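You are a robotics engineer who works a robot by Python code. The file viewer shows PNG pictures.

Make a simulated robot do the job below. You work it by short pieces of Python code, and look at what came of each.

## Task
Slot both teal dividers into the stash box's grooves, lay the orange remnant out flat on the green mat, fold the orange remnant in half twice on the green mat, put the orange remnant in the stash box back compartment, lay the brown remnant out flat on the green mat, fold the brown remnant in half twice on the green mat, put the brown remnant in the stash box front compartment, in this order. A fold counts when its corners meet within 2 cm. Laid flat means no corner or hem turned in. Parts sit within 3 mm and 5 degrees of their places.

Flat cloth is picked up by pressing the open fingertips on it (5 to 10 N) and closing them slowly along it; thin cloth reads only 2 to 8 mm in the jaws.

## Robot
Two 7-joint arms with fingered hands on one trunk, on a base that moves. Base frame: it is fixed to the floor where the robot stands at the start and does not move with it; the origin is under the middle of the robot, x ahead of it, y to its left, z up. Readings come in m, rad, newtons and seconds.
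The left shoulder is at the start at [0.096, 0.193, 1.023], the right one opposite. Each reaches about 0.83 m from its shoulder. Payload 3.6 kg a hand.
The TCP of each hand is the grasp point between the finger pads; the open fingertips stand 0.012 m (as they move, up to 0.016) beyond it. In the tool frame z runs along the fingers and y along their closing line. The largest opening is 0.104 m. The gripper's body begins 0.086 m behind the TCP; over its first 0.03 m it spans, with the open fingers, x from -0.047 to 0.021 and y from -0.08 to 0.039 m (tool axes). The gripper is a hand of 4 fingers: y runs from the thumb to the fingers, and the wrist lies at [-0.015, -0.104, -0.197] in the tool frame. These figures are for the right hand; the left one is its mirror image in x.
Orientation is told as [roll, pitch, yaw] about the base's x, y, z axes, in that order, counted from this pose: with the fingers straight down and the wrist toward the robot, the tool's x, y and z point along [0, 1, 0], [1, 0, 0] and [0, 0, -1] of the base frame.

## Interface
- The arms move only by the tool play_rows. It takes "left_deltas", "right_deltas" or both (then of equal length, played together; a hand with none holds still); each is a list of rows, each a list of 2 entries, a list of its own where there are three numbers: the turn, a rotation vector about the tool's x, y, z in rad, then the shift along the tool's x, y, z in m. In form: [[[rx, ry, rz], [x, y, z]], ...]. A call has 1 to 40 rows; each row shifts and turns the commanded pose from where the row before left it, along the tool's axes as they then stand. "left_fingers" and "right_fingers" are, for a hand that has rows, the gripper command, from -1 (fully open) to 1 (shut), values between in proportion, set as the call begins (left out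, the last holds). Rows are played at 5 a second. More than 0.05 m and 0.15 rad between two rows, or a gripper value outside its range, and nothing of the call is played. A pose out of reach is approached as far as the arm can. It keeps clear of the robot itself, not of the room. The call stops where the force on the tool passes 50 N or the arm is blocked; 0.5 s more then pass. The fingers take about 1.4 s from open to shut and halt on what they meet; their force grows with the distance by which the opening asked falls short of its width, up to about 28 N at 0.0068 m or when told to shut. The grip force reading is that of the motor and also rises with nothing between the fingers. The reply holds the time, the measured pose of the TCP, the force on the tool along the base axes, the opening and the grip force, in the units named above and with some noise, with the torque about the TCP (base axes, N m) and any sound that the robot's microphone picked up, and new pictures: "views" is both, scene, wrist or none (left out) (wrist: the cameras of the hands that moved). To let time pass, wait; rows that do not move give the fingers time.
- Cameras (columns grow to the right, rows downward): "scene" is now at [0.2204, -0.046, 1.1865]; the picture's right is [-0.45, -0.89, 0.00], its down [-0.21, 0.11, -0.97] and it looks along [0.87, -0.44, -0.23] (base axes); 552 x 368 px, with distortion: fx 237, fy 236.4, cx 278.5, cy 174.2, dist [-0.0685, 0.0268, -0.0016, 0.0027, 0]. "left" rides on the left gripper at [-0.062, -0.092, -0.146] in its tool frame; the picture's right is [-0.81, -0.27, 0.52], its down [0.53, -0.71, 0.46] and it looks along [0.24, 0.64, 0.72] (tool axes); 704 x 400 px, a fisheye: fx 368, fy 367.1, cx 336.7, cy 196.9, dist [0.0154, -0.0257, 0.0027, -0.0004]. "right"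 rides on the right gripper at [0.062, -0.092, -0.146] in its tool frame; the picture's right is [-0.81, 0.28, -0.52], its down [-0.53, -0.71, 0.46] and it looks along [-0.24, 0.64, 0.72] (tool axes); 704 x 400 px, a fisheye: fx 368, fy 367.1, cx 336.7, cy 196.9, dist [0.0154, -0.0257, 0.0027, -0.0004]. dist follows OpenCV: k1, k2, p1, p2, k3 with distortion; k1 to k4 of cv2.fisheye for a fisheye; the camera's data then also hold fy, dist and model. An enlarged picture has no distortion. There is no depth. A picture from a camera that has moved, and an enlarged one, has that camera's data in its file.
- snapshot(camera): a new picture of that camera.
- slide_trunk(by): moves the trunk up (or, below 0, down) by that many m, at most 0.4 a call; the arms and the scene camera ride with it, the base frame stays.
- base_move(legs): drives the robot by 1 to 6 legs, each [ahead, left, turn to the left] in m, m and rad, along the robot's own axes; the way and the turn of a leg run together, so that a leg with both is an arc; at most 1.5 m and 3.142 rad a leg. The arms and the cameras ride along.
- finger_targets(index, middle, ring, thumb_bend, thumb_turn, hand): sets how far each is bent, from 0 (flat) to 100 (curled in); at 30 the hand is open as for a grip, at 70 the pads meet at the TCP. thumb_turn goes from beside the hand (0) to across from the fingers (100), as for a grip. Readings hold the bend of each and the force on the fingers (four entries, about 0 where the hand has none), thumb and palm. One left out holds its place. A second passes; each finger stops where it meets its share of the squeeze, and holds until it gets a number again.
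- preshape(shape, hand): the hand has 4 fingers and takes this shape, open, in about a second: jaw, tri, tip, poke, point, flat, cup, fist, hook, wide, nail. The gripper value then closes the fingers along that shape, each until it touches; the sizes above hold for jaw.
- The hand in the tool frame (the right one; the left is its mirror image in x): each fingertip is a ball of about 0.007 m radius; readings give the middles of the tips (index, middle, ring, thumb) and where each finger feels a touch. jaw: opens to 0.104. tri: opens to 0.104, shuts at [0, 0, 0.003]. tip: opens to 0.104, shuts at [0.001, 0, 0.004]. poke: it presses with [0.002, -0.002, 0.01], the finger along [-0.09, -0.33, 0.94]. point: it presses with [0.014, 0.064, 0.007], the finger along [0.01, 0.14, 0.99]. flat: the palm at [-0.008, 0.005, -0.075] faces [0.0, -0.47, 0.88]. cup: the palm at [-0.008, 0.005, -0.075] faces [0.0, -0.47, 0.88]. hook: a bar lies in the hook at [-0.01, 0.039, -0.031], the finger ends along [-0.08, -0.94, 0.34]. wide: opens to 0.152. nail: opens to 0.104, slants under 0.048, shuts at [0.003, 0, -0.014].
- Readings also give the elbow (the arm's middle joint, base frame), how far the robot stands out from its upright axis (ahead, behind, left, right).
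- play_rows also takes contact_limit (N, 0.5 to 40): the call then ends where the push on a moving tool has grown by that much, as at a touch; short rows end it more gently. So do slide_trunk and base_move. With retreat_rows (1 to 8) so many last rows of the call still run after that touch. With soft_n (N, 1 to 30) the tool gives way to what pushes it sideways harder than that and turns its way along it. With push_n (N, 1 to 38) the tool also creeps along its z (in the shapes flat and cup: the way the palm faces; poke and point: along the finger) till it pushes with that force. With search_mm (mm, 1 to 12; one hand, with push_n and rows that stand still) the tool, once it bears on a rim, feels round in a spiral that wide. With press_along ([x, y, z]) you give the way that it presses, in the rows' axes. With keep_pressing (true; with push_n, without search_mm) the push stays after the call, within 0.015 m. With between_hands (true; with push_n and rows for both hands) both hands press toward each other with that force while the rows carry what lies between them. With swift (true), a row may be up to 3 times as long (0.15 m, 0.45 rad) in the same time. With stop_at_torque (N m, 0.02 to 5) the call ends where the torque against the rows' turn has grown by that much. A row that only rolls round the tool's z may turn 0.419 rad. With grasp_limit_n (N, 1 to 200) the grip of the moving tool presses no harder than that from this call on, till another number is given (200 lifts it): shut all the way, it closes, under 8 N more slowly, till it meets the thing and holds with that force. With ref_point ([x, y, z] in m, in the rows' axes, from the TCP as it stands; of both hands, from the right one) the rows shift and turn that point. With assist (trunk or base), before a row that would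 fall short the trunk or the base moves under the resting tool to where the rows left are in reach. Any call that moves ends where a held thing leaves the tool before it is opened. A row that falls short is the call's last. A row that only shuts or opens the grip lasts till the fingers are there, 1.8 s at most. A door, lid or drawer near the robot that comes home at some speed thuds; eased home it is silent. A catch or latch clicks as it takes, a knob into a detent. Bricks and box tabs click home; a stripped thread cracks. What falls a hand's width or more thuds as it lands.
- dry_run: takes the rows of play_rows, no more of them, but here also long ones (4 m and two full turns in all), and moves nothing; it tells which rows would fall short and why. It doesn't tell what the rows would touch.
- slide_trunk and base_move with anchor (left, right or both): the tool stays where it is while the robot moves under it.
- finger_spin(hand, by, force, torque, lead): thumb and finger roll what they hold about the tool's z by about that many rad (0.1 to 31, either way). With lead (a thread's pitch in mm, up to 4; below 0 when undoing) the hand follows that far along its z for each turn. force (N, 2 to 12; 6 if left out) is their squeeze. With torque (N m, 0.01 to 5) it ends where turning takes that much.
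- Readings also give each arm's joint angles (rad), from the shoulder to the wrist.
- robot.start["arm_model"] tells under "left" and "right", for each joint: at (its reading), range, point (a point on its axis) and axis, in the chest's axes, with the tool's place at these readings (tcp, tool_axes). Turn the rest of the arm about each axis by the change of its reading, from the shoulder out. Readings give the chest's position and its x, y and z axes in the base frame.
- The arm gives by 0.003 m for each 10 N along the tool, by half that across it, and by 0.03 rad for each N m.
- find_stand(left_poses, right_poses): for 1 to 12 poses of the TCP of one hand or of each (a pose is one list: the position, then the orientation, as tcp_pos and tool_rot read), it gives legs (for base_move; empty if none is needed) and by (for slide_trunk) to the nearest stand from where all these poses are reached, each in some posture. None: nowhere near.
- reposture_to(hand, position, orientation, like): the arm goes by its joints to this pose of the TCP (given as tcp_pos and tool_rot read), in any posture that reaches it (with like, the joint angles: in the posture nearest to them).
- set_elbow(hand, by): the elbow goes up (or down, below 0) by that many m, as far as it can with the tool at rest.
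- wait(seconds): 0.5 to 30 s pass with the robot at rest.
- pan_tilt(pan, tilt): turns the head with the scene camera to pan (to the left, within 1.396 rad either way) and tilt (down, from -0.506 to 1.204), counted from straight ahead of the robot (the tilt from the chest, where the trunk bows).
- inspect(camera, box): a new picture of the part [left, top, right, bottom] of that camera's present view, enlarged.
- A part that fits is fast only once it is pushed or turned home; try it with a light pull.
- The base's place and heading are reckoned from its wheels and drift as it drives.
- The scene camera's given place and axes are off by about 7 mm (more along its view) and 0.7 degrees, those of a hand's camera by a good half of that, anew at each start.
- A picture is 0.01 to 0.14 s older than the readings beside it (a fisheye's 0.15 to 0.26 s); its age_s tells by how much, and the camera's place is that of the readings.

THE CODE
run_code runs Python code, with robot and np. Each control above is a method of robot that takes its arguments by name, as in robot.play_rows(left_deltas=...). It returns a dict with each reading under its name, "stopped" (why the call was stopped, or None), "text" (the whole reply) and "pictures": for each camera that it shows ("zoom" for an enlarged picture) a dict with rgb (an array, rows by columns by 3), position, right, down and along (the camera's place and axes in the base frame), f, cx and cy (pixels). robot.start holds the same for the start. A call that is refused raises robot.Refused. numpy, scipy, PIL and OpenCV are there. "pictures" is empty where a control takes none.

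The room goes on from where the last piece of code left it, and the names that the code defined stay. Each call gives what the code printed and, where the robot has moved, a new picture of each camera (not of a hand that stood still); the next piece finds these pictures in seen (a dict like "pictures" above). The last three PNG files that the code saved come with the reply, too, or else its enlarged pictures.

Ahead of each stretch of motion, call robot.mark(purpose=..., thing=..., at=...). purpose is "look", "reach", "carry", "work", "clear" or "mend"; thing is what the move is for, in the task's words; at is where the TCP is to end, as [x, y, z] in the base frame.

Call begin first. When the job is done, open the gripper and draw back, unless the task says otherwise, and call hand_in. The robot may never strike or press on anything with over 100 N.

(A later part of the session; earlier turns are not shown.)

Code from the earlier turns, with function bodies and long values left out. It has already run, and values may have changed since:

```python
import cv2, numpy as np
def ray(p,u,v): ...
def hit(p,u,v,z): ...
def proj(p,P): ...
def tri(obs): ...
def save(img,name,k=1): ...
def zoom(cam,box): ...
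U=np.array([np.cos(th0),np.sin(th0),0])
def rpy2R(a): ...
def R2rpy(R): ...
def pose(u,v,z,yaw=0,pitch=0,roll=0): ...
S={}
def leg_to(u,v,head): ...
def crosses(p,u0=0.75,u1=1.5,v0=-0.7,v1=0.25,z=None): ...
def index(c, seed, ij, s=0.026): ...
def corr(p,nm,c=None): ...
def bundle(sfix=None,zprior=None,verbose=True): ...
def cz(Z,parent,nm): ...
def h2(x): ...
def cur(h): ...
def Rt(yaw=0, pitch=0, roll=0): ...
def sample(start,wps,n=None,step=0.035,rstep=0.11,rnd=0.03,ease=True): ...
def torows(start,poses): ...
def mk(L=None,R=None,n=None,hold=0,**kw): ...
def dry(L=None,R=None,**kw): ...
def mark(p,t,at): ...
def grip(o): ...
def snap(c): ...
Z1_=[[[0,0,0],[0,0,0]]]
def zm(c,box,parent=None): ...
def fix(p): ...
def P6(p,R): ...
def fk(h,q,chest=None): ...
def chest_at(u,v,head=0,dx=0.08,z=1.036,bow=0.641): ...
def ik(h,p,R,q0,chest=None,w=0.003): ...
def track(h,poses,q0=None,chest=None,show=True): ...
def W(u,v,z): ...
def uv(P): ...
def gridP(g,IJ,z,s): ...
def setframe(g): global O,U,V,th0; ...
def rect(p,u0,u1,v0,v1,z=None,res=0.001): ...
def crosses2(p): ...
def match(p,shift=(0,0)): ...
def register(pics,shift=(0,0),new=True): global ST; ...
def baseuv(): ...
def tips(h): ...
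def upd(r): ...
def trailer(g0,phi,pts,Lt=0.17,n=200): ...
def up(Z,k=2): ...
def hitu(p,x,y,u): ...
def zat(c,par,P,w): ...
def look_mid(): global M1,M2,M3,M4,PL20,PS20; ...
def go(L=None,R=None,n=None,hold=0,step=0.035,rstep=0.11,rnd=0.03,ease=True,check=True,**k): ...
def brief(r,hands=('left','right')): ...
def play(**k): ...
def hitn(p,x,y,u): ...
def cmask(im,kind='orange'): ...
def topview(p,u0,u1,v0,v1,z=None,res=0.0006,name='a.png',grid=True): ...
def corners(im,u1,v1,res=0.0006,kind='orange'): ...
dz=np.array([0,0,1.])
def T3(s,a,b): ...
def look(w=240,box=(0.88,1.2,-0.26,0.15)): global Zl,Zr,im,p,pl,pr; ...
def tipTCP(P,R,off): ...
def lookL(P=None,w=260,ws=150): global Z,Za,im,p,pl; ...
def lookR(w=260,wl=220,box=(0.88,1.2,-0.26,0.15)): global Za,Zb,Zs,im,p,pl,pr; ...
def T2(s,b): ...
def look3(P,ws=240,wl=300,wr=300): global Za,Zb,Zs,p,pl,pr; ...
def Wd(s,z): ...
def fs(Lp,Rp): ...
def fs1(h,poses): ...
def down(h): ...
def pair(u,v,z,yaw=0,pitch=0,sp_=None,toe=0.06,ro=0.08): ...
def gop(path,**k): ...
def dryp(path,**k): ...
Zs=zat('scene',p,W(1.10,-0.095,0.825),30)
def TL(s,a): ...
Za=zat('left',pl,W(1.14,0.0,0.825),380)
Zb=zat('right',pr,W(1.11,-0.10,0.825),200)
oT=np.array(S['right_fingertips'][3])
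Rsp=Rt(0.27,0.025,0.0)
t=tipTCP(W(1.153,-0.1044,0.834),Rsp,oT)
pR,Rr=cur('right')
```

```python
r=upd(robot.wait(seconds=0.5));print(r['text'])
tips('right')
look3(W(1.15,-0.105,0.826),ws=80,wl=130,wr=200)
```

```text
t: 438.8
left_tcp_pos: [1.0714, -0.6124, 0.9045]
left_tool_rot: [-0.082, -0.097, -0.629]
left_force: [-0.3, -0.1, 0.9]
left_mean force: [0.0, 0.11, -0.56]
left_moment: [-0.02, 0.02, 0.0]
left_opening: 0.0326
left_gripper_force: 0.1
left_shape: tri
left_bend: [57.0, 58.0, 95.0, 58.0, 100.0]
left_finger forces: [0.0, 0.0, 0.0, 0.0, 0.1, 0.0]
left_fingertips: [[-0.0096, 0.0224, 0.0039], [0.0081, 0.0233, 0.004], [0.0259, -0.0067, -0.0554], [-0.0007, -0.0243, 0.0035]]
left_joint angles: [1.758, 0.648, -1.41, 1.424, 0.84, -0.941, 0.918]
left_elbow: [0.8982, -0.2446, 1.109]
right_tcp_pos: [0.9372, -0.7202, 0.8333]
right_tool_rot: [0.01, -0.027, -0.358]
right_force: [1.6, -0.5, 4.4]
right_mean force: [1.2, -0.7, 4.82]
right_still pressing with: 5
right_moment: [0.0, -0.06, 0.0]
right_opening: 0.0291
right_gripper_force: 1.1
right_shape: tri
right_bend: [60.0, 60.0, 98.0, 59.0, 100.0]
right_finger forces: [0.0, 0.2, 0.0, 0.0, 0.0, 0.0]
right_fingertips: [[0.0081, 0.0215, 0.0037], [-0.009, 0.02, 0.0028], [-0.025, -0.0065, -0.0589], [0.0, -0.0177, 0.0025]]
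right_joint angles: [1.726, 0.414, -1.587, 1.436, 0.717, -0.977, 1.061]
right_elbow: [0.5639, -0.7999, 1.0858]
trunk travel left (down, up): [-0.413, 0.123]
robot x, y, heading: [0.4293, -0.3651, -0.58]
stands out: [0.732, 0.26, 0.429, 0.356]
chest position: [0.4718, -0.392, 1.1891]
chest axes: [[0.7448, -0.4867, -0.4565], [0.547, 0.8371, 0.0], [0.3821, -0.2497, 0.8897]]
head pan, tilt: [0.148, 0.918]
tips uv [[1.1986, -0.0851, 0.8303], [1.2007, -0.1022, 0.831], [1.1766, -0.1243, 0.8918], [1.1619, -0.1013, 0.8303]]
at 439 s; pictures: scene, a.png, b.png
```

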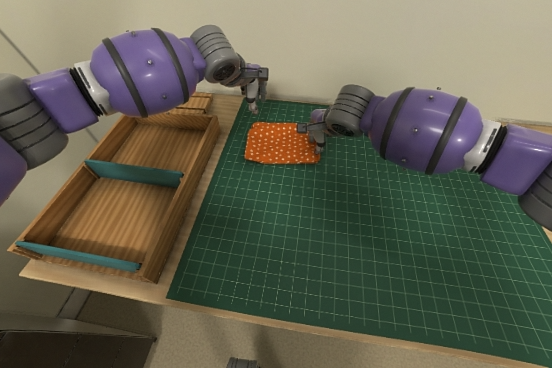

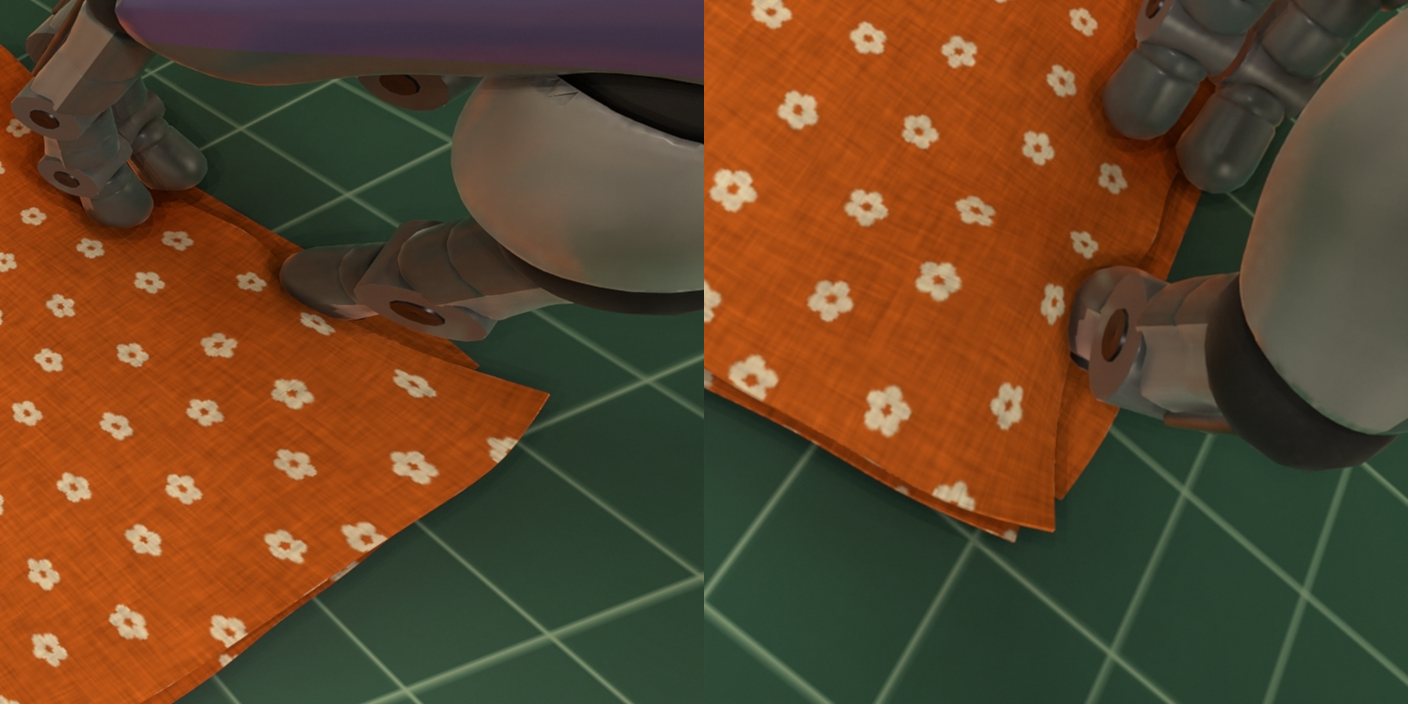

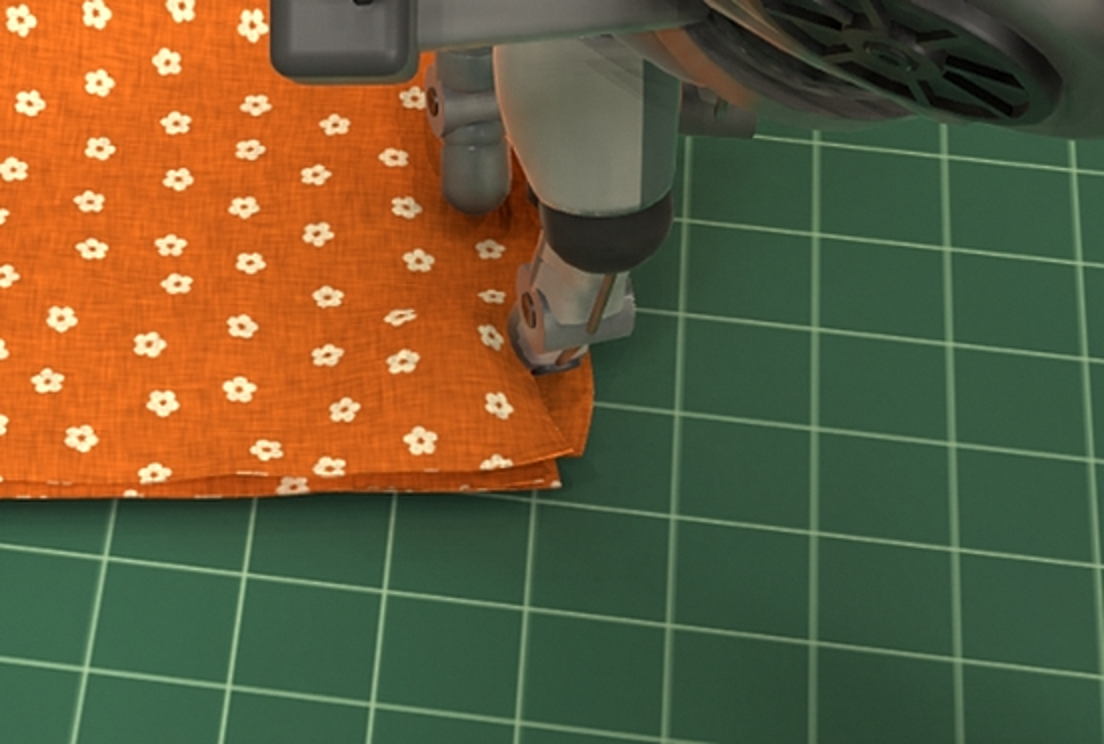

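```python
A,e=TL((570,453),(549,394));B,e2=TL((582,455),(478,367));print(A,e,B,e2,np.linalg.norm(A-B))
pR,Rr=cur('right')
(a,Ra),(b,Rb)=pair(1.235,-0.007,0.905,0,0.1,sp_=0.145)
b=W(1.215,-0.08,0.885)
mark('clear','orange remnant',b)
go(R=[(pR+dz*0.03,Rr),(b,Rb)],rnd=0.008,step=0.02,hold=3)
look3(W(1.13,-0.105,0.826),ws=60,wl=90,wr=160)
```

```text
[ 1.1268 -0.1077  0.832 ] [0.0003, 0.0003] [ 1.1355 -0.1107  0.8214] [0.0002, 0.0002] 0.014037449910863354
t 440.6 stopped None
right [ 1.213  -0.0784  0.8804] F [0.5, -0.3, -0.1] open 0.038 gf 0.1 ff [0.1, 0.1, 0.0, 0.1, 0.1, 0.0] elb [ 0.92 -0.35  1.1 ] q [ 1.76  0.34 -1.5   1.37  0.68 -1.05  1.18]
at 441 s; pictures: scene, right, a.png, b.png
```

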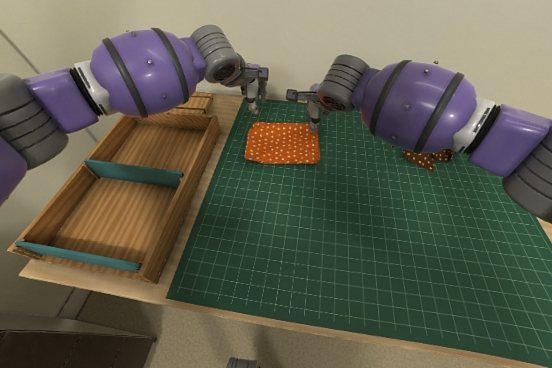

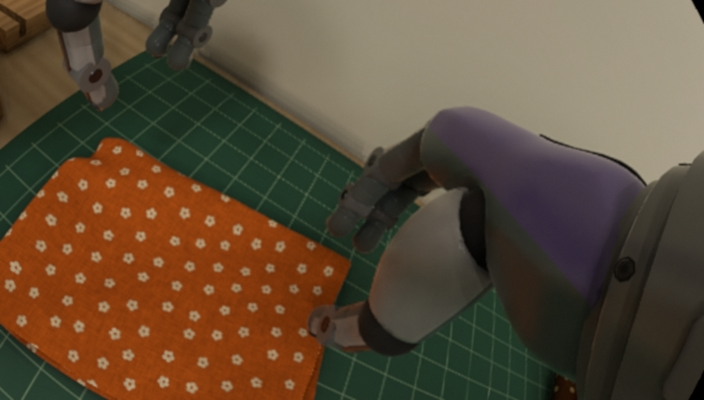

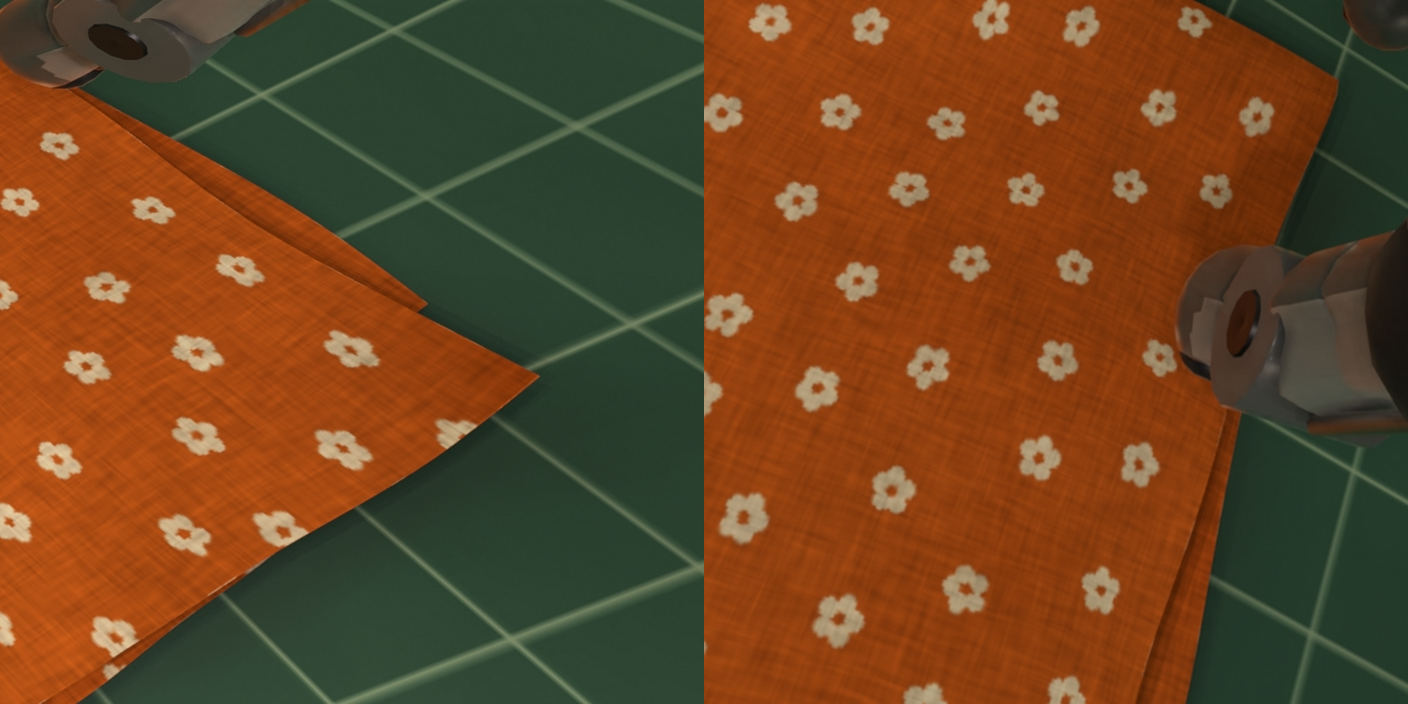

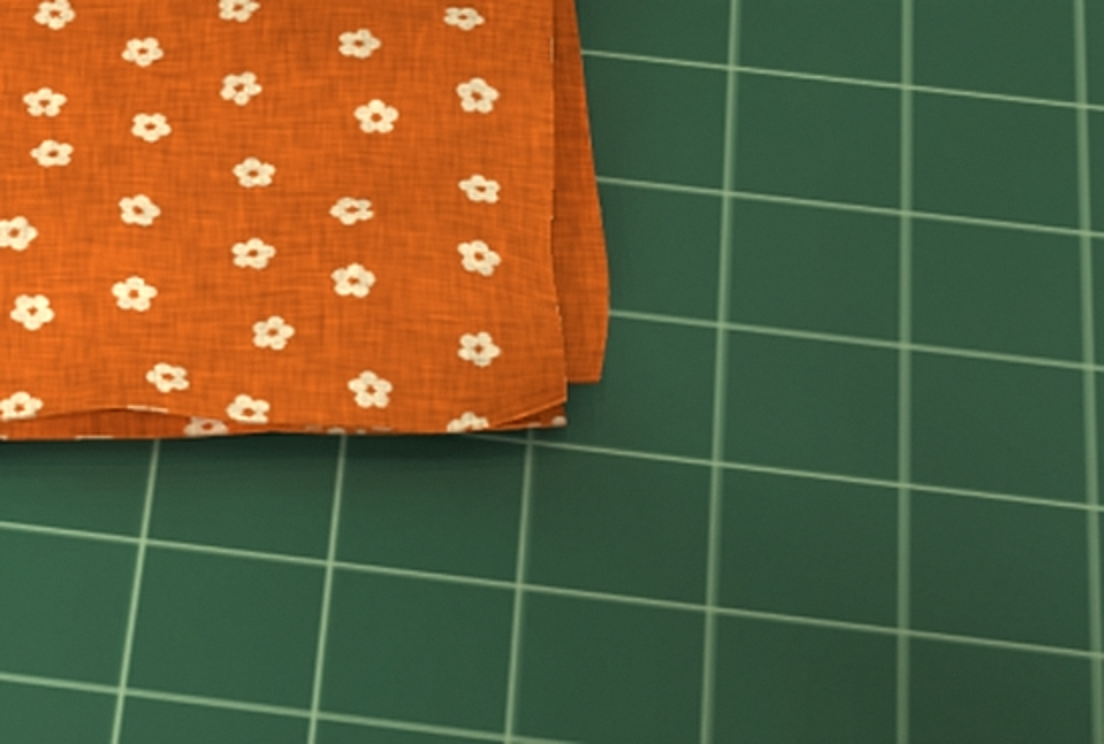

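```python
A,e=TL((565,399),(539,377));B,e2=TL((600,381),(427,304));print(A,e,B,e2,np.linalg.norm(A-B),np.linalg.norm((A-B)[:2]))
print(uv(hit(Zs,h2(566),h2(425),0.823)).round(4))
look3(W(1.235,-0.007,0.83),ws=130,wl=330,wr=330)
```

```text
[ 1.1223 -0.1051  0.8316] [0.0011, 0.0011] [ 1.1358 -0.111   0.8204] [0.0011, 0.0011] 0.01850675552332163 0.01473295625460131
[ 1.1259 -0.1072  0.823 ]
at 441 s; pictures: a.png, b.png
```

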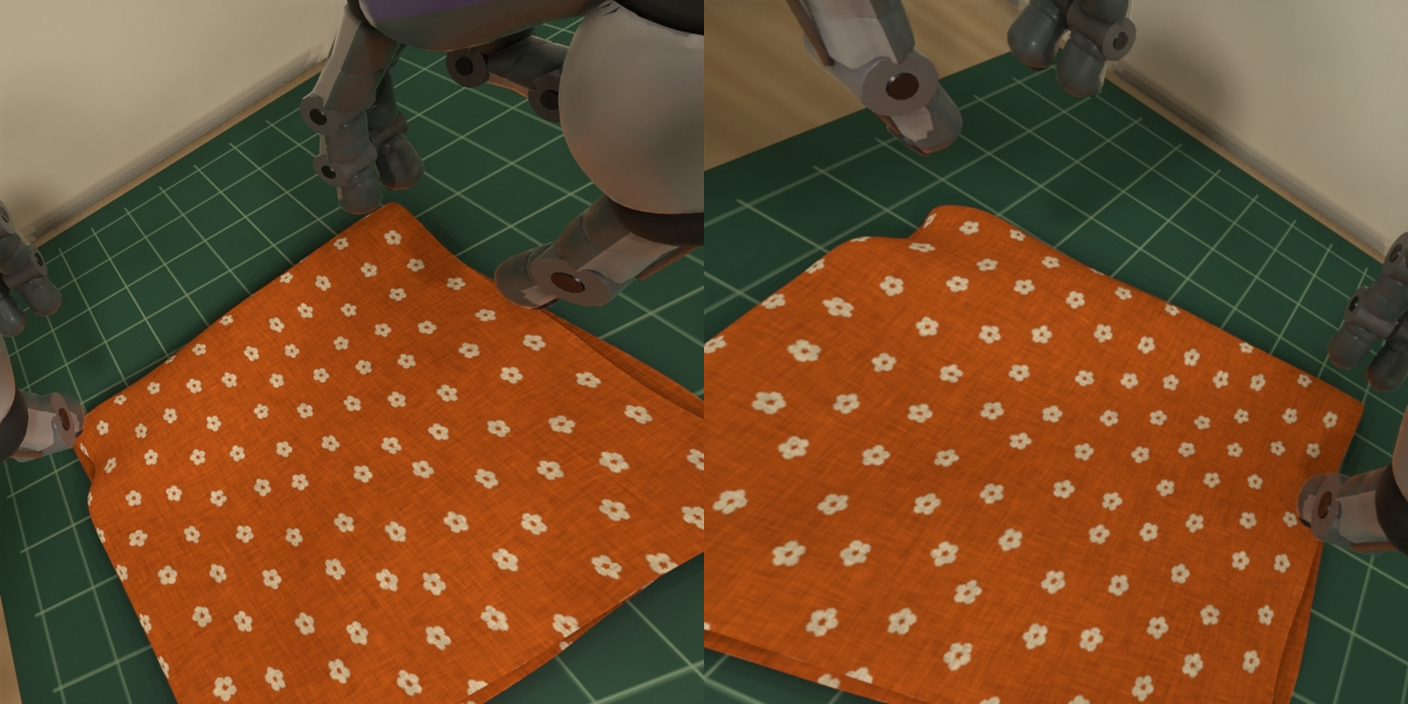

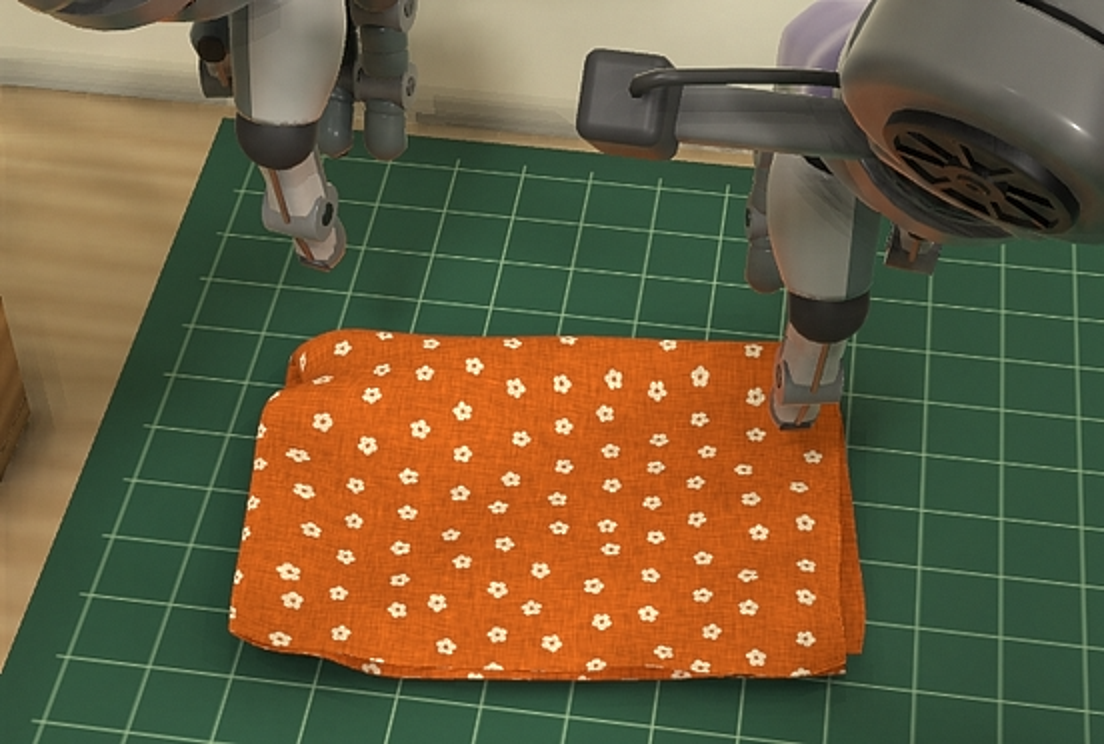

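```python
look3(W(1.115,0.065,0.826),ws=60,wl=200,wr=150)
```

```text
at 441 s; pictures: a.png, b.png
```

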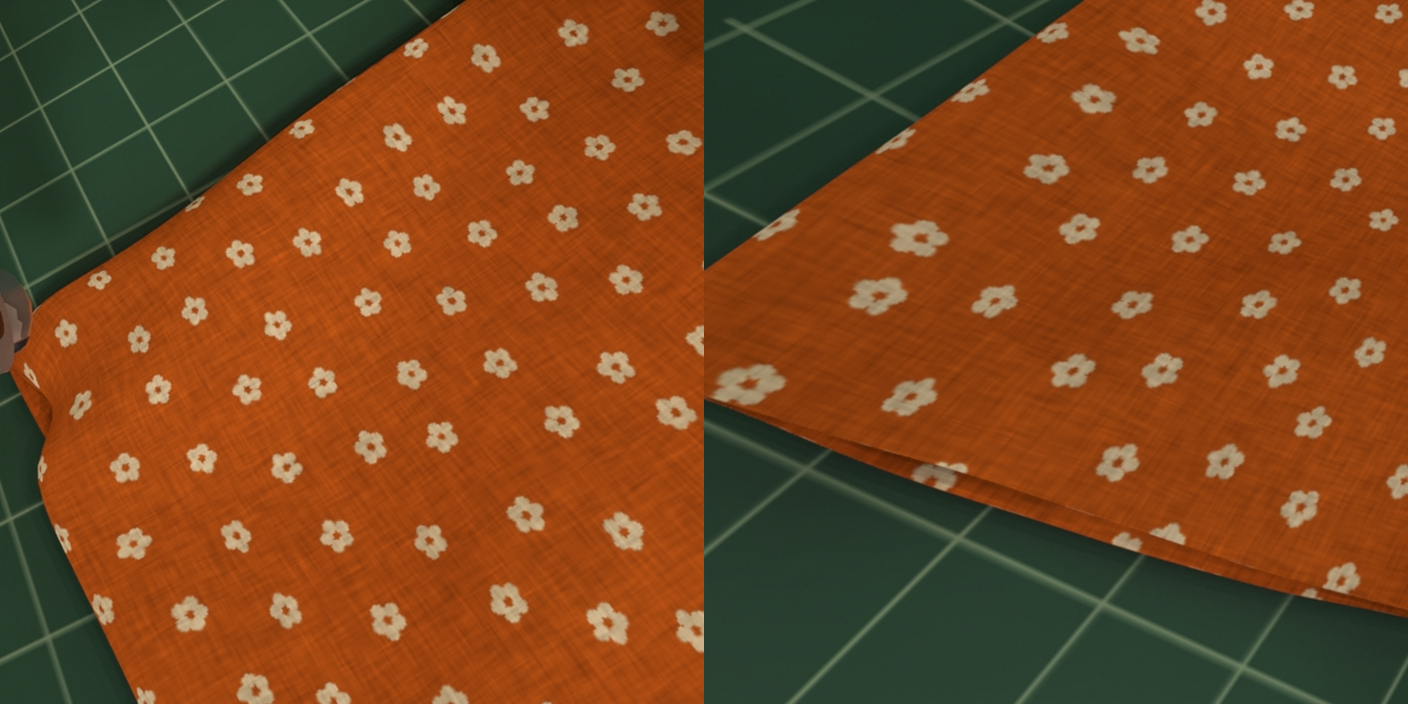

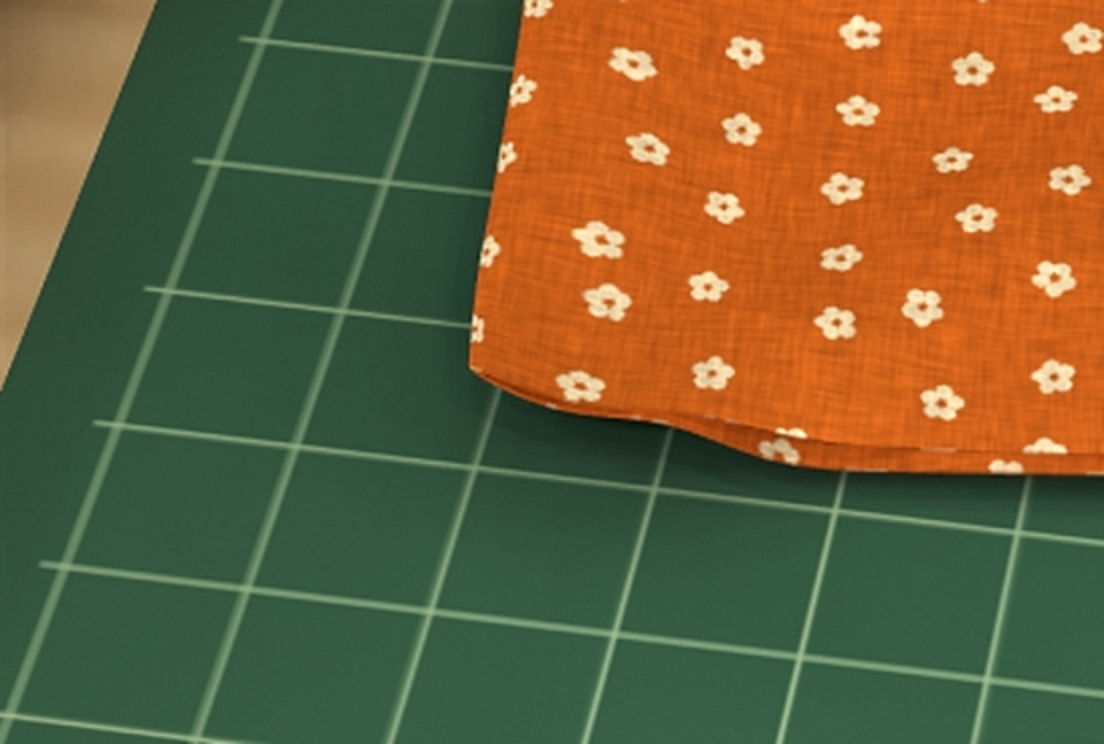

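```python
from scipy import ndimage as ndi
def flowers(Z,kind='orange'):
    im=Z['rgb'].astype(float);g=cv2.GaussianBlur(im,(0,0),1.0)
    ratio=g[...,2]/(g[...,0]+1)
    m=(ratio>0.42)&(g[...,0]>g[...,1]*1.03)&(g[...,0]>120)
    m=ndi.binary_fill_holes(ndi.binary_closing(m,iterations=2))
    lab,n=ndi.label(m);out=[]
    org=(g[...,0]>1.7*g[...,1])
    for i,sl in enumerate(ndi.find_objects(lab)):
        a=(lab==i+1);A=a.sum()
        if A<12 or A>1500: continue
        ring=ndi.binary_dilation(a,iterations=4)&~ndi.binary_dilation(a,iterations=2)
        if org[ring].mean()<0.6: continue
        y,x=ndi.center_of_mass(a);out.append((x,y))
    return np.array(out)
look3(W(1.20,-0.007,0.83),ws=120,wl=330,wr=330)
Fs,Fa,Fb=flowers(Zs),flowers(Za),flowers(Zb);print(len(Fs),len(Fa),len(Fb))
pts=[]
for s_ in Fs:
    best=None
    for z in np.arange(0.821,0.85,0.0005):
        X=hit(Zs,*s_,z);qa=proj(Za,X);qb=proj(Zb,X)
        da=np.linalg.norm(Fa-qa,axis=1);db=np.linalg.norm(Fb-qb,axis=1)
        c=da.min()+db.min()
        if best is None or c<best[0]: best=(c,da.argmin(),db.argmin())
    X,e=tri([(Zs,*s_),(Za,*Fa[best[1]]),(Zb,*Fb[best[2]])])
    if max(e)<0.003: pts.append(uv(X))
pts=np.array(pts);print(len(pts))
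im=np.full((700,900,3),255,np.uint8)
for u,v,z in pts: cv2.putText(im,'%.0f'%((z-0.82)*1000),(int((0.11-v)/0.00026),int((1.28-u)/0.00026)),0,0.55,(200,0,0),2)
for u in np.arange(1.1,1.28,0.025): cv2.putText(im,'%.3f'%u,(0,int((1.28-u)/0.00026)),0,0.4,(0,0,0),1)
for v in np.arange(-0.1,0.11,0.025): cv2.putText(im,'%.3f'%v,(int((0.11-v)/0.00026),12),0,0.4,(0,0,0),1)
save(im,'c.png')
```

```text
94 102 100
92
at 441 s; pictures: a.png, b.png, c.png
```

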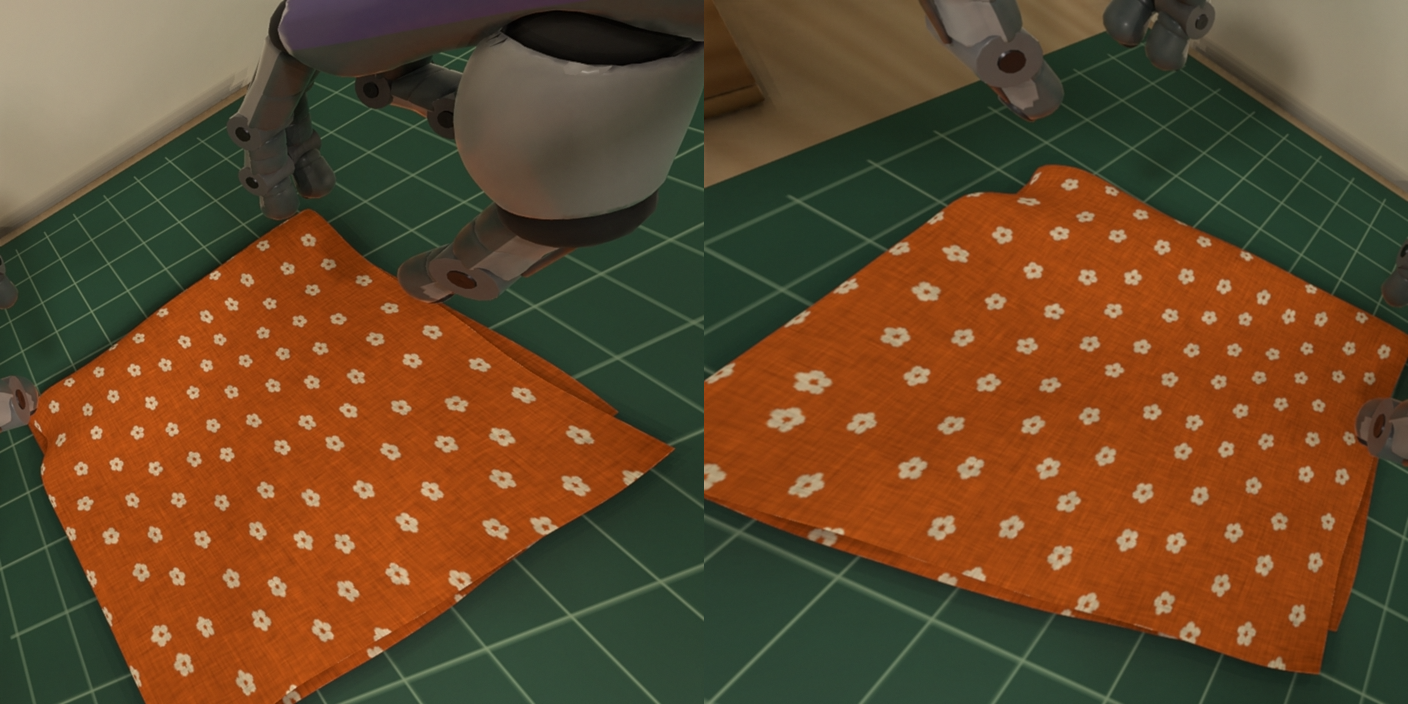

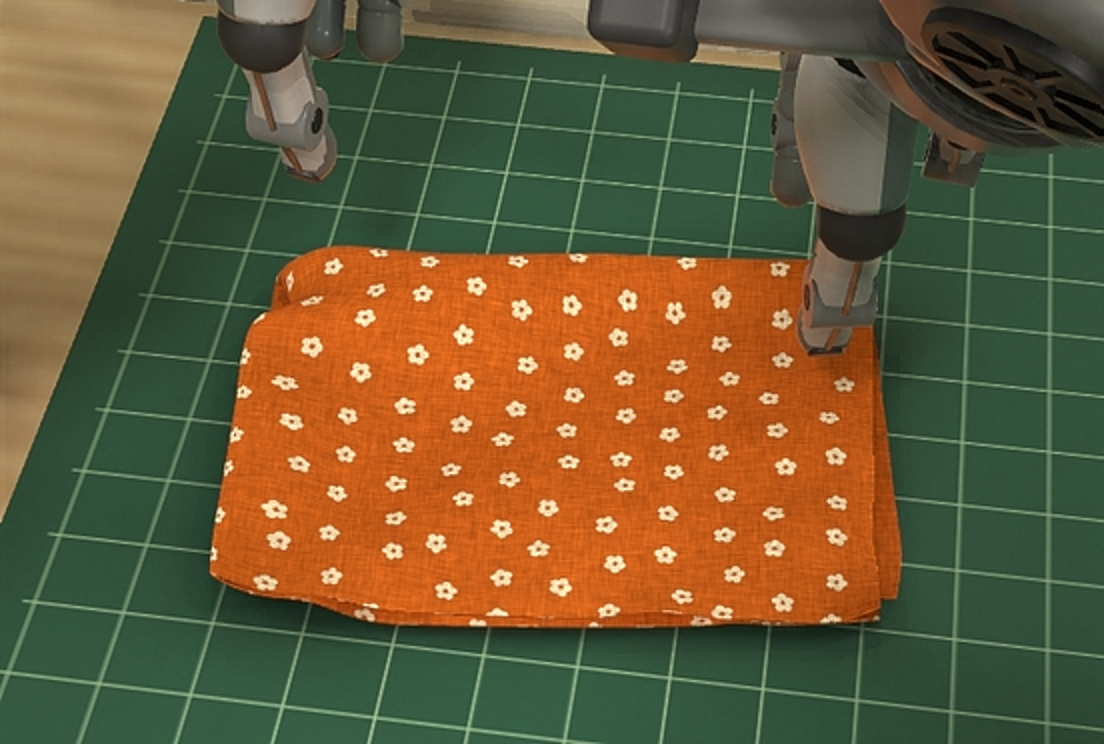

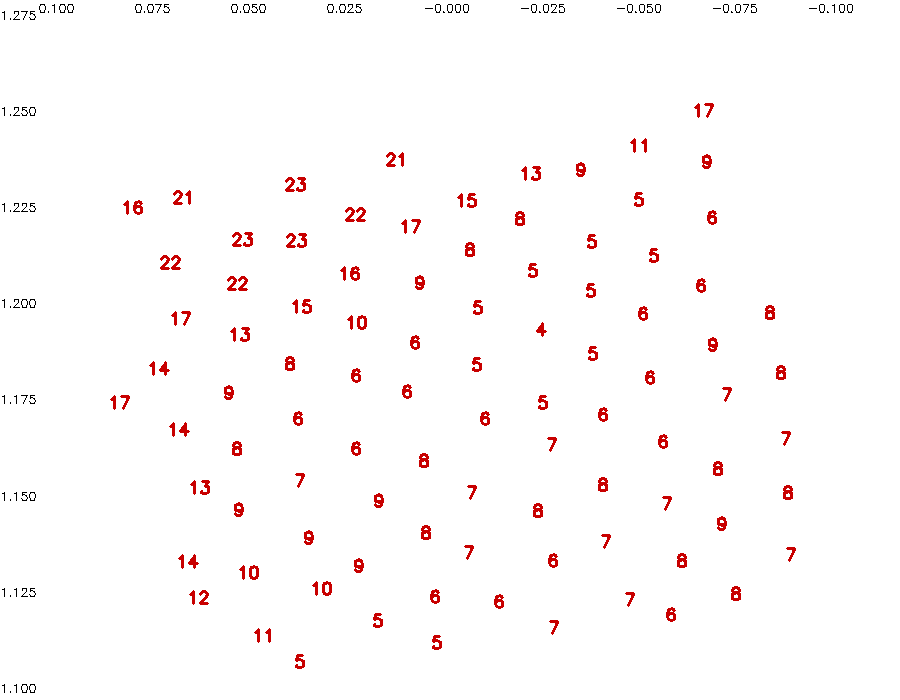

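```python
path=[(1.248,-0.005,0.875,0.133,0.02),(1.247,-0.005,0.846,0.133,-0.015)]
print(dryp(path+[(1.246,-0.005,0.83,0.133,-0.015)]))
mark('reach','orange remnant',pair(1.246,-0.005,0.833,0.133)[1][0])
gop(path,left_fingers=grip(0.028),right_fingers=grip(0.028),rnd=0.015,step=0.02,hold=1)
tips('left');tips('right')
pl=snap('left');Za=zat('left',pl,cur('left')[0]-dz*0.01,170);pr=snap('right');Zb=zat('right',pr,cur('right')[0]-dz*0.01,170);save(np.hstack([Za['rgb'],Zb['rgb']]),'a.png')
Za2=zat('left',pl,cur('right')[0]-dz*0.01,130);Zb2=zat('right',pr,cur('left')[0]-dz*0.01,130);save(np.hstack([Zb2['rgb'],Za2['rgb']]),'b.png')
```

```text
every row is in reach
left fingertips at the last pose, as now bent (base frame): [[1.088, -0.636, 0.826], [1.097, -0.62, 0.826], [1.081, -0.588, 0.883], [1.051, -0.606, 0.827]]
right fingertips at the last pose, as now bent (base frame): [[1.041, -0.742, 0.827], [1.036, -0.758, 0.825], [0.997, -0.766, 0.884], [0.989, -0.731, 0.828]]
None
t 442.2 stopped None
left [1.2379 0.0628 0.8453] F [0.3, 0.1, 0.2] open 0.0292 gf 0.0 ff [0.0, 0.0, 0.0, 0.0, 0.0, 0.0] elb [0.9  0.25 1.08] q [ 1.69  0.52 -1.41  1.23  0.83 -0.97  0.98]
right [ 1.255  -0.0736  0.8468] F [0.5, 0.5, 0.1] open 0.0279 gf 0.1 ff [0.0, 0.1, 0.0, 0.1, 0.0, 0.0] elb [ 0.93 -0.28  1.1 ] q [ 1.76  0.14 -1.48  0.84  1.02 -0.84  0.66]
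tips uv [[1.2598, 0.0554, 0.842], [1.2582, 0.0723, 0.8394], [1.2297, 0.0927, 0.8984], [1.215, 0.0613, 0.8429]]
tips uv [[1.2734, -0.0604, 0.8427], [1.2772, -0.0781, 0.842], [1.2554, -0.1033, 0.9007], [1.2333, -0.0777, 0.8436]]
at 442 s; pictures: scene, right, left, a.png, b.png
```

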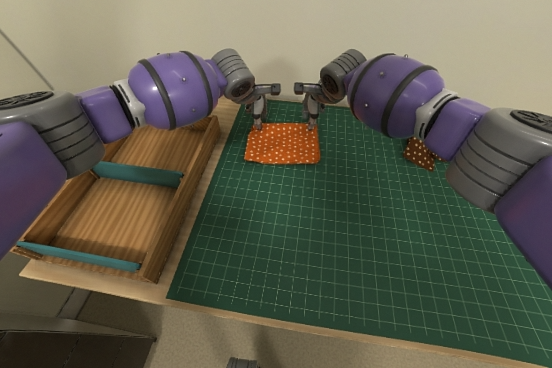

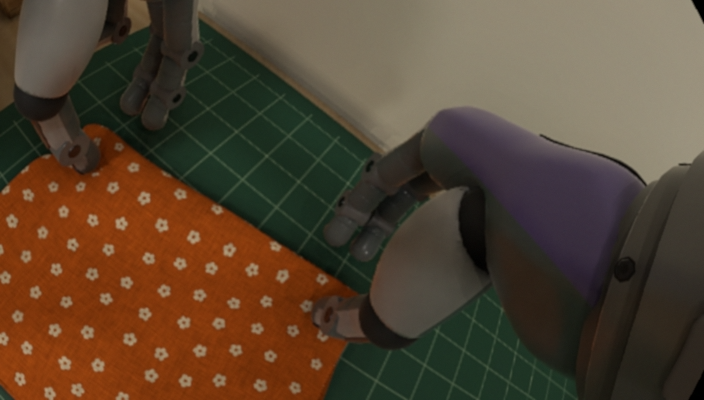

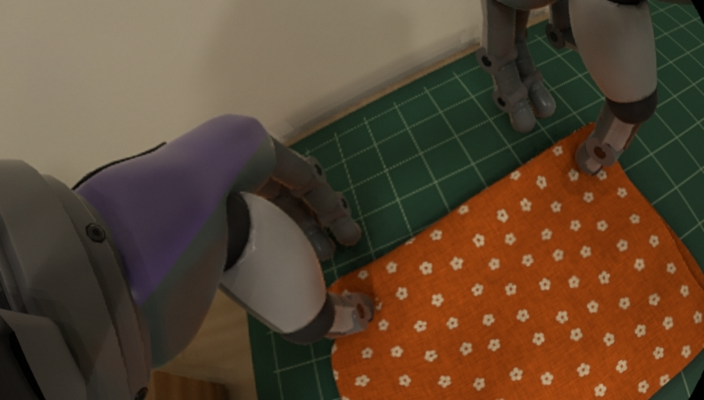

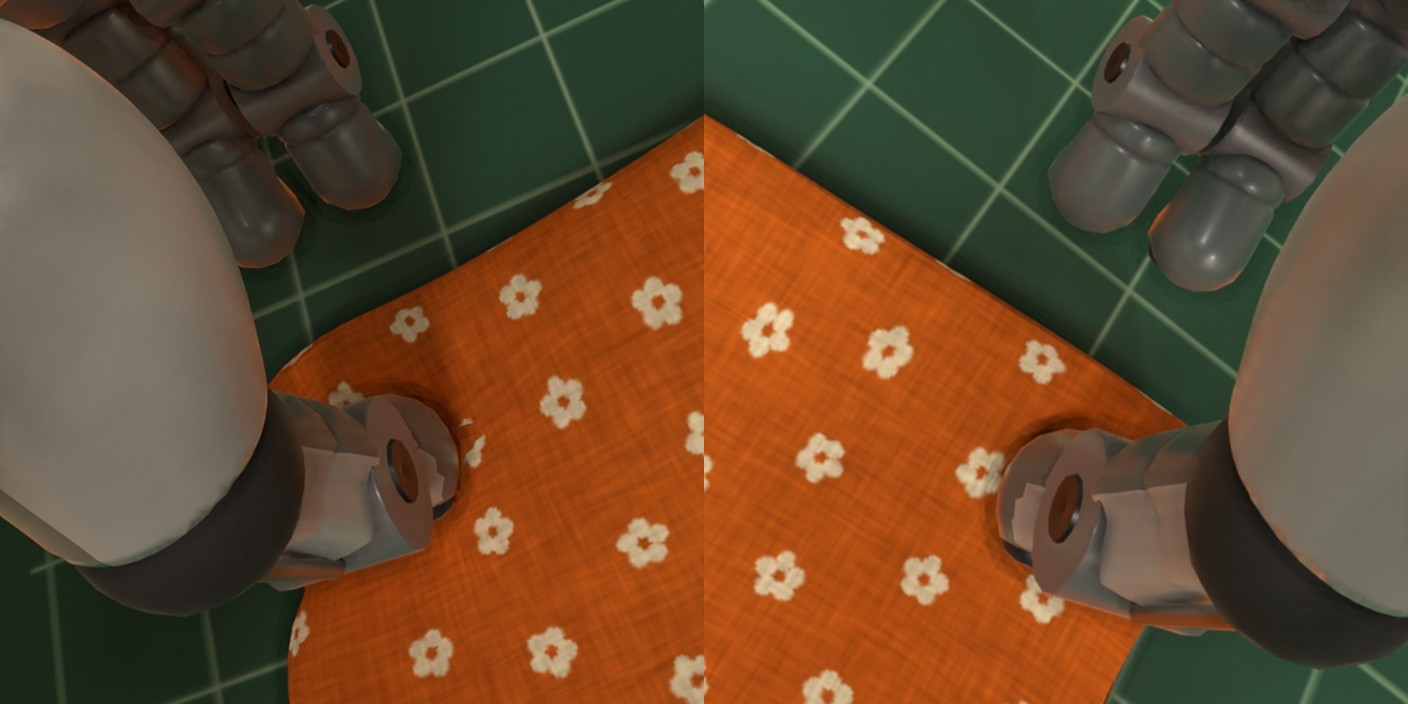

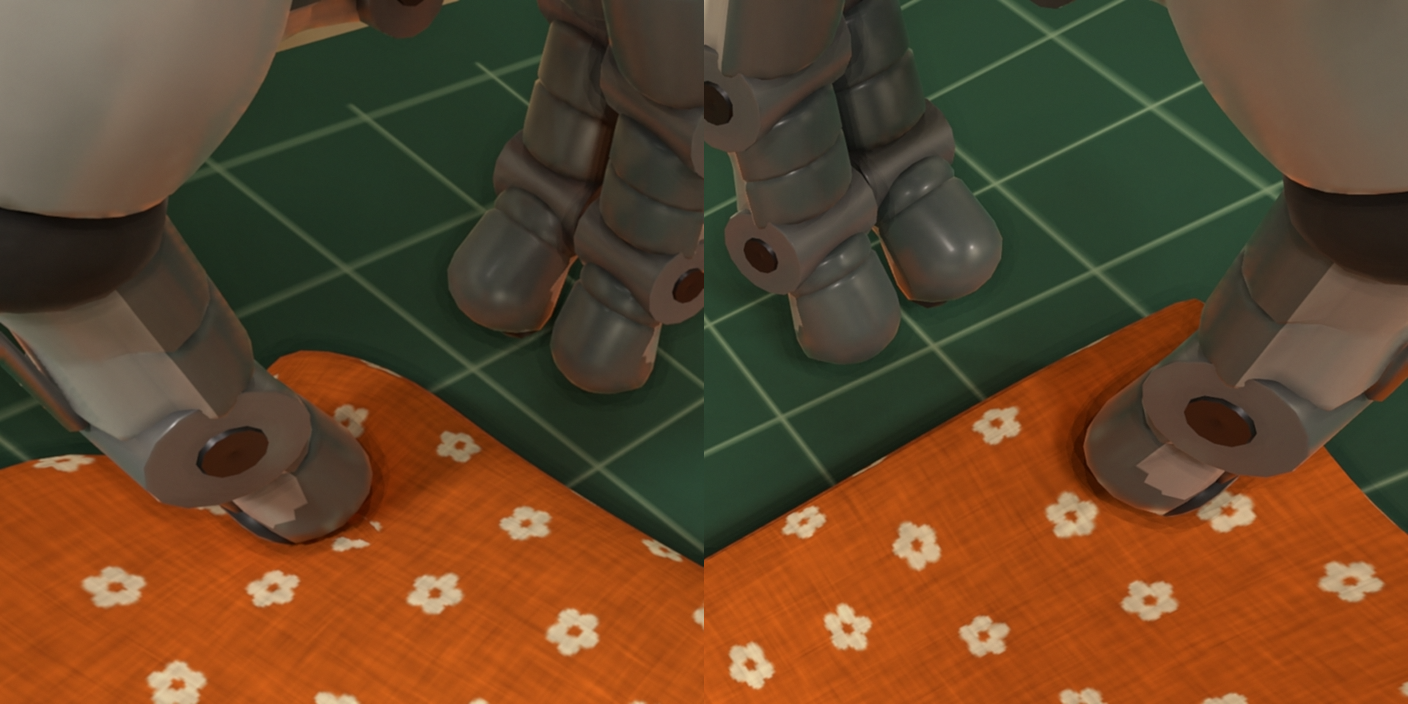

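```python
mark('work','orange remnant',pair(1.246,-0.005,0.833,0.133)[1][0])
gop([(1.246,-0.005,0.8355,0.133,-0.015)],n=3)
r=play(left_deltas=Z1_*3,right_deltas=Z1_*3,push_n=4)
r=play(left_deltas=Z1_*10,right_deltas=Z1_*10,push_n=4,left_fingers=1,right_fingers=1,grasp_limit_n=7)
tips('left');tips('right')
mark('carry','orange remnant',pair(1.238,-0.006,0.868,0.133)[1][0])
gop([(1.238,-0.006,0.868,0.133,-0.015)],n=4,hold=1,grasp_limit_n=14)
pl=snap('left');pr=snap('right')
Za2=zat('left',pl,cur('right')[0]-dz*0.015,170);Zb2=zat('right',pr,cur('left')[0]-dz*0.015,170);save(np.hstack([Zb2['rgb'],Za2['rgb']]),'a.png')
p=snap('scene');Zs=zat('scene',p,W(1.19,-0.005,0.835),130);save(Zs['rgb'],'b.png',2)
```

```text
t 443.2 stopped None
left [1.2381 0.0612 0.8374] F [0.9, -0.1, 0.3] open 0.0292 gf 0.0 ff [0.0, 0.1, 0.0, 0.0, 0.1, 0.1] elb [0.9  0.25 1.08] q [ 1.68  0.52 -1.42  1.21  0.81 -0.96  0.98]
right [ 1.2562 -0.0731  0.8347] F [0.2, -0.8, 0.0] open 0.0279 gf 0.0 ff [0.0, 0.0, 0.1, 0.1, 0.0, 0.1] elb [ 0.92 -0.28  1.09] q [ 1.74  0.13 -1.48  0.82  1.   -0.82  0.67]
t 444.1 stopped None
left [1.2373 0.0619 0.8346] F [-0.1, -0.4, 5.2] open 0.0262 gf 0.2 ff [0.1, 0.1, 0.0, 0.0, 0.1, 0.0] elb [0.9  0.25 1.08] q [ 1.67  0.51 -1.42  1.21  0.81 -0.96  0.98]
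right [ 1.2558 -0.0724  0.8334] F [-0.7, 0.1, 5.3] open 0.0285 gf 0.1 ff [0.0, 0.0, 0.0, 0.0, 0.0, 0.1] elb [ 0.93 -0.28  1.09] q [ 1.74  0.13 -1.48  0.81  1.01 -0.82  0.66]
t 447.0 stopped None
left [1.2378 0.0612 0.8362] F [0.5, -1.2, 4.1] open 0.0 gf 6.9 ff [0.1, 0.0, 0.1, 0.0, 0.0, 0.0] elb [0.9  0.24 1.08] q [ 1.68  0.51 -1.42  1.21  0.81 -0.96  0.98]
right [ 1.2571 -0.0731  0.8361] F [0.7, 0.4, 2.9] open 0.0 gf 7.1 ff [0.1, 0.0, 0.0, 0.0, 0.1, 0.1] elb [ 0.93 -0.28  1.09] q [ 1.74  0.13 -1.48  0.81  1.   -0.82  0.66]
tips uv [[1.2388, 0.053, 0.8335], [1.2402, 0.0702, 0.8314], [1.2315, 0.0901, 0.9005], [1.2261, 0.061, 0.8323]]
tips uv [[1.2585, -0.0612, 0.8328], [1.2644, -0.0791, 0.8304], [1.2599, -0.1033, 0.9003], [1.2452, -0.0752, 0.8311]]
t 448.4 stopped None
left [1.229  0.0622 0.8656] F [-0.4, 0.5, -0.4] open 0.0 gf 14.4 ff [0.0, 0.1, 0.0, 0.0, 0.0, 0.0] elb [0.89 0.26 1.09] q [ 1.71  0.56 -1.39  1.31  0.84 -1.04  0.99]
right [ 1.2459 -0.0726  0.865 ] F [-0.3, 0.4, 0.1] open 0.0 gf 13.7 ff [0.0, 0.0, 0.1, 0.1, 0.0, 0.0] elb [ 0.93 -0.3   1.1 ] q [ 1.78  0.2  -1.47  0.98  0.97 -0.91  0.74]
at 448 s; pictures: scene, right, left, a.png, b.png
```

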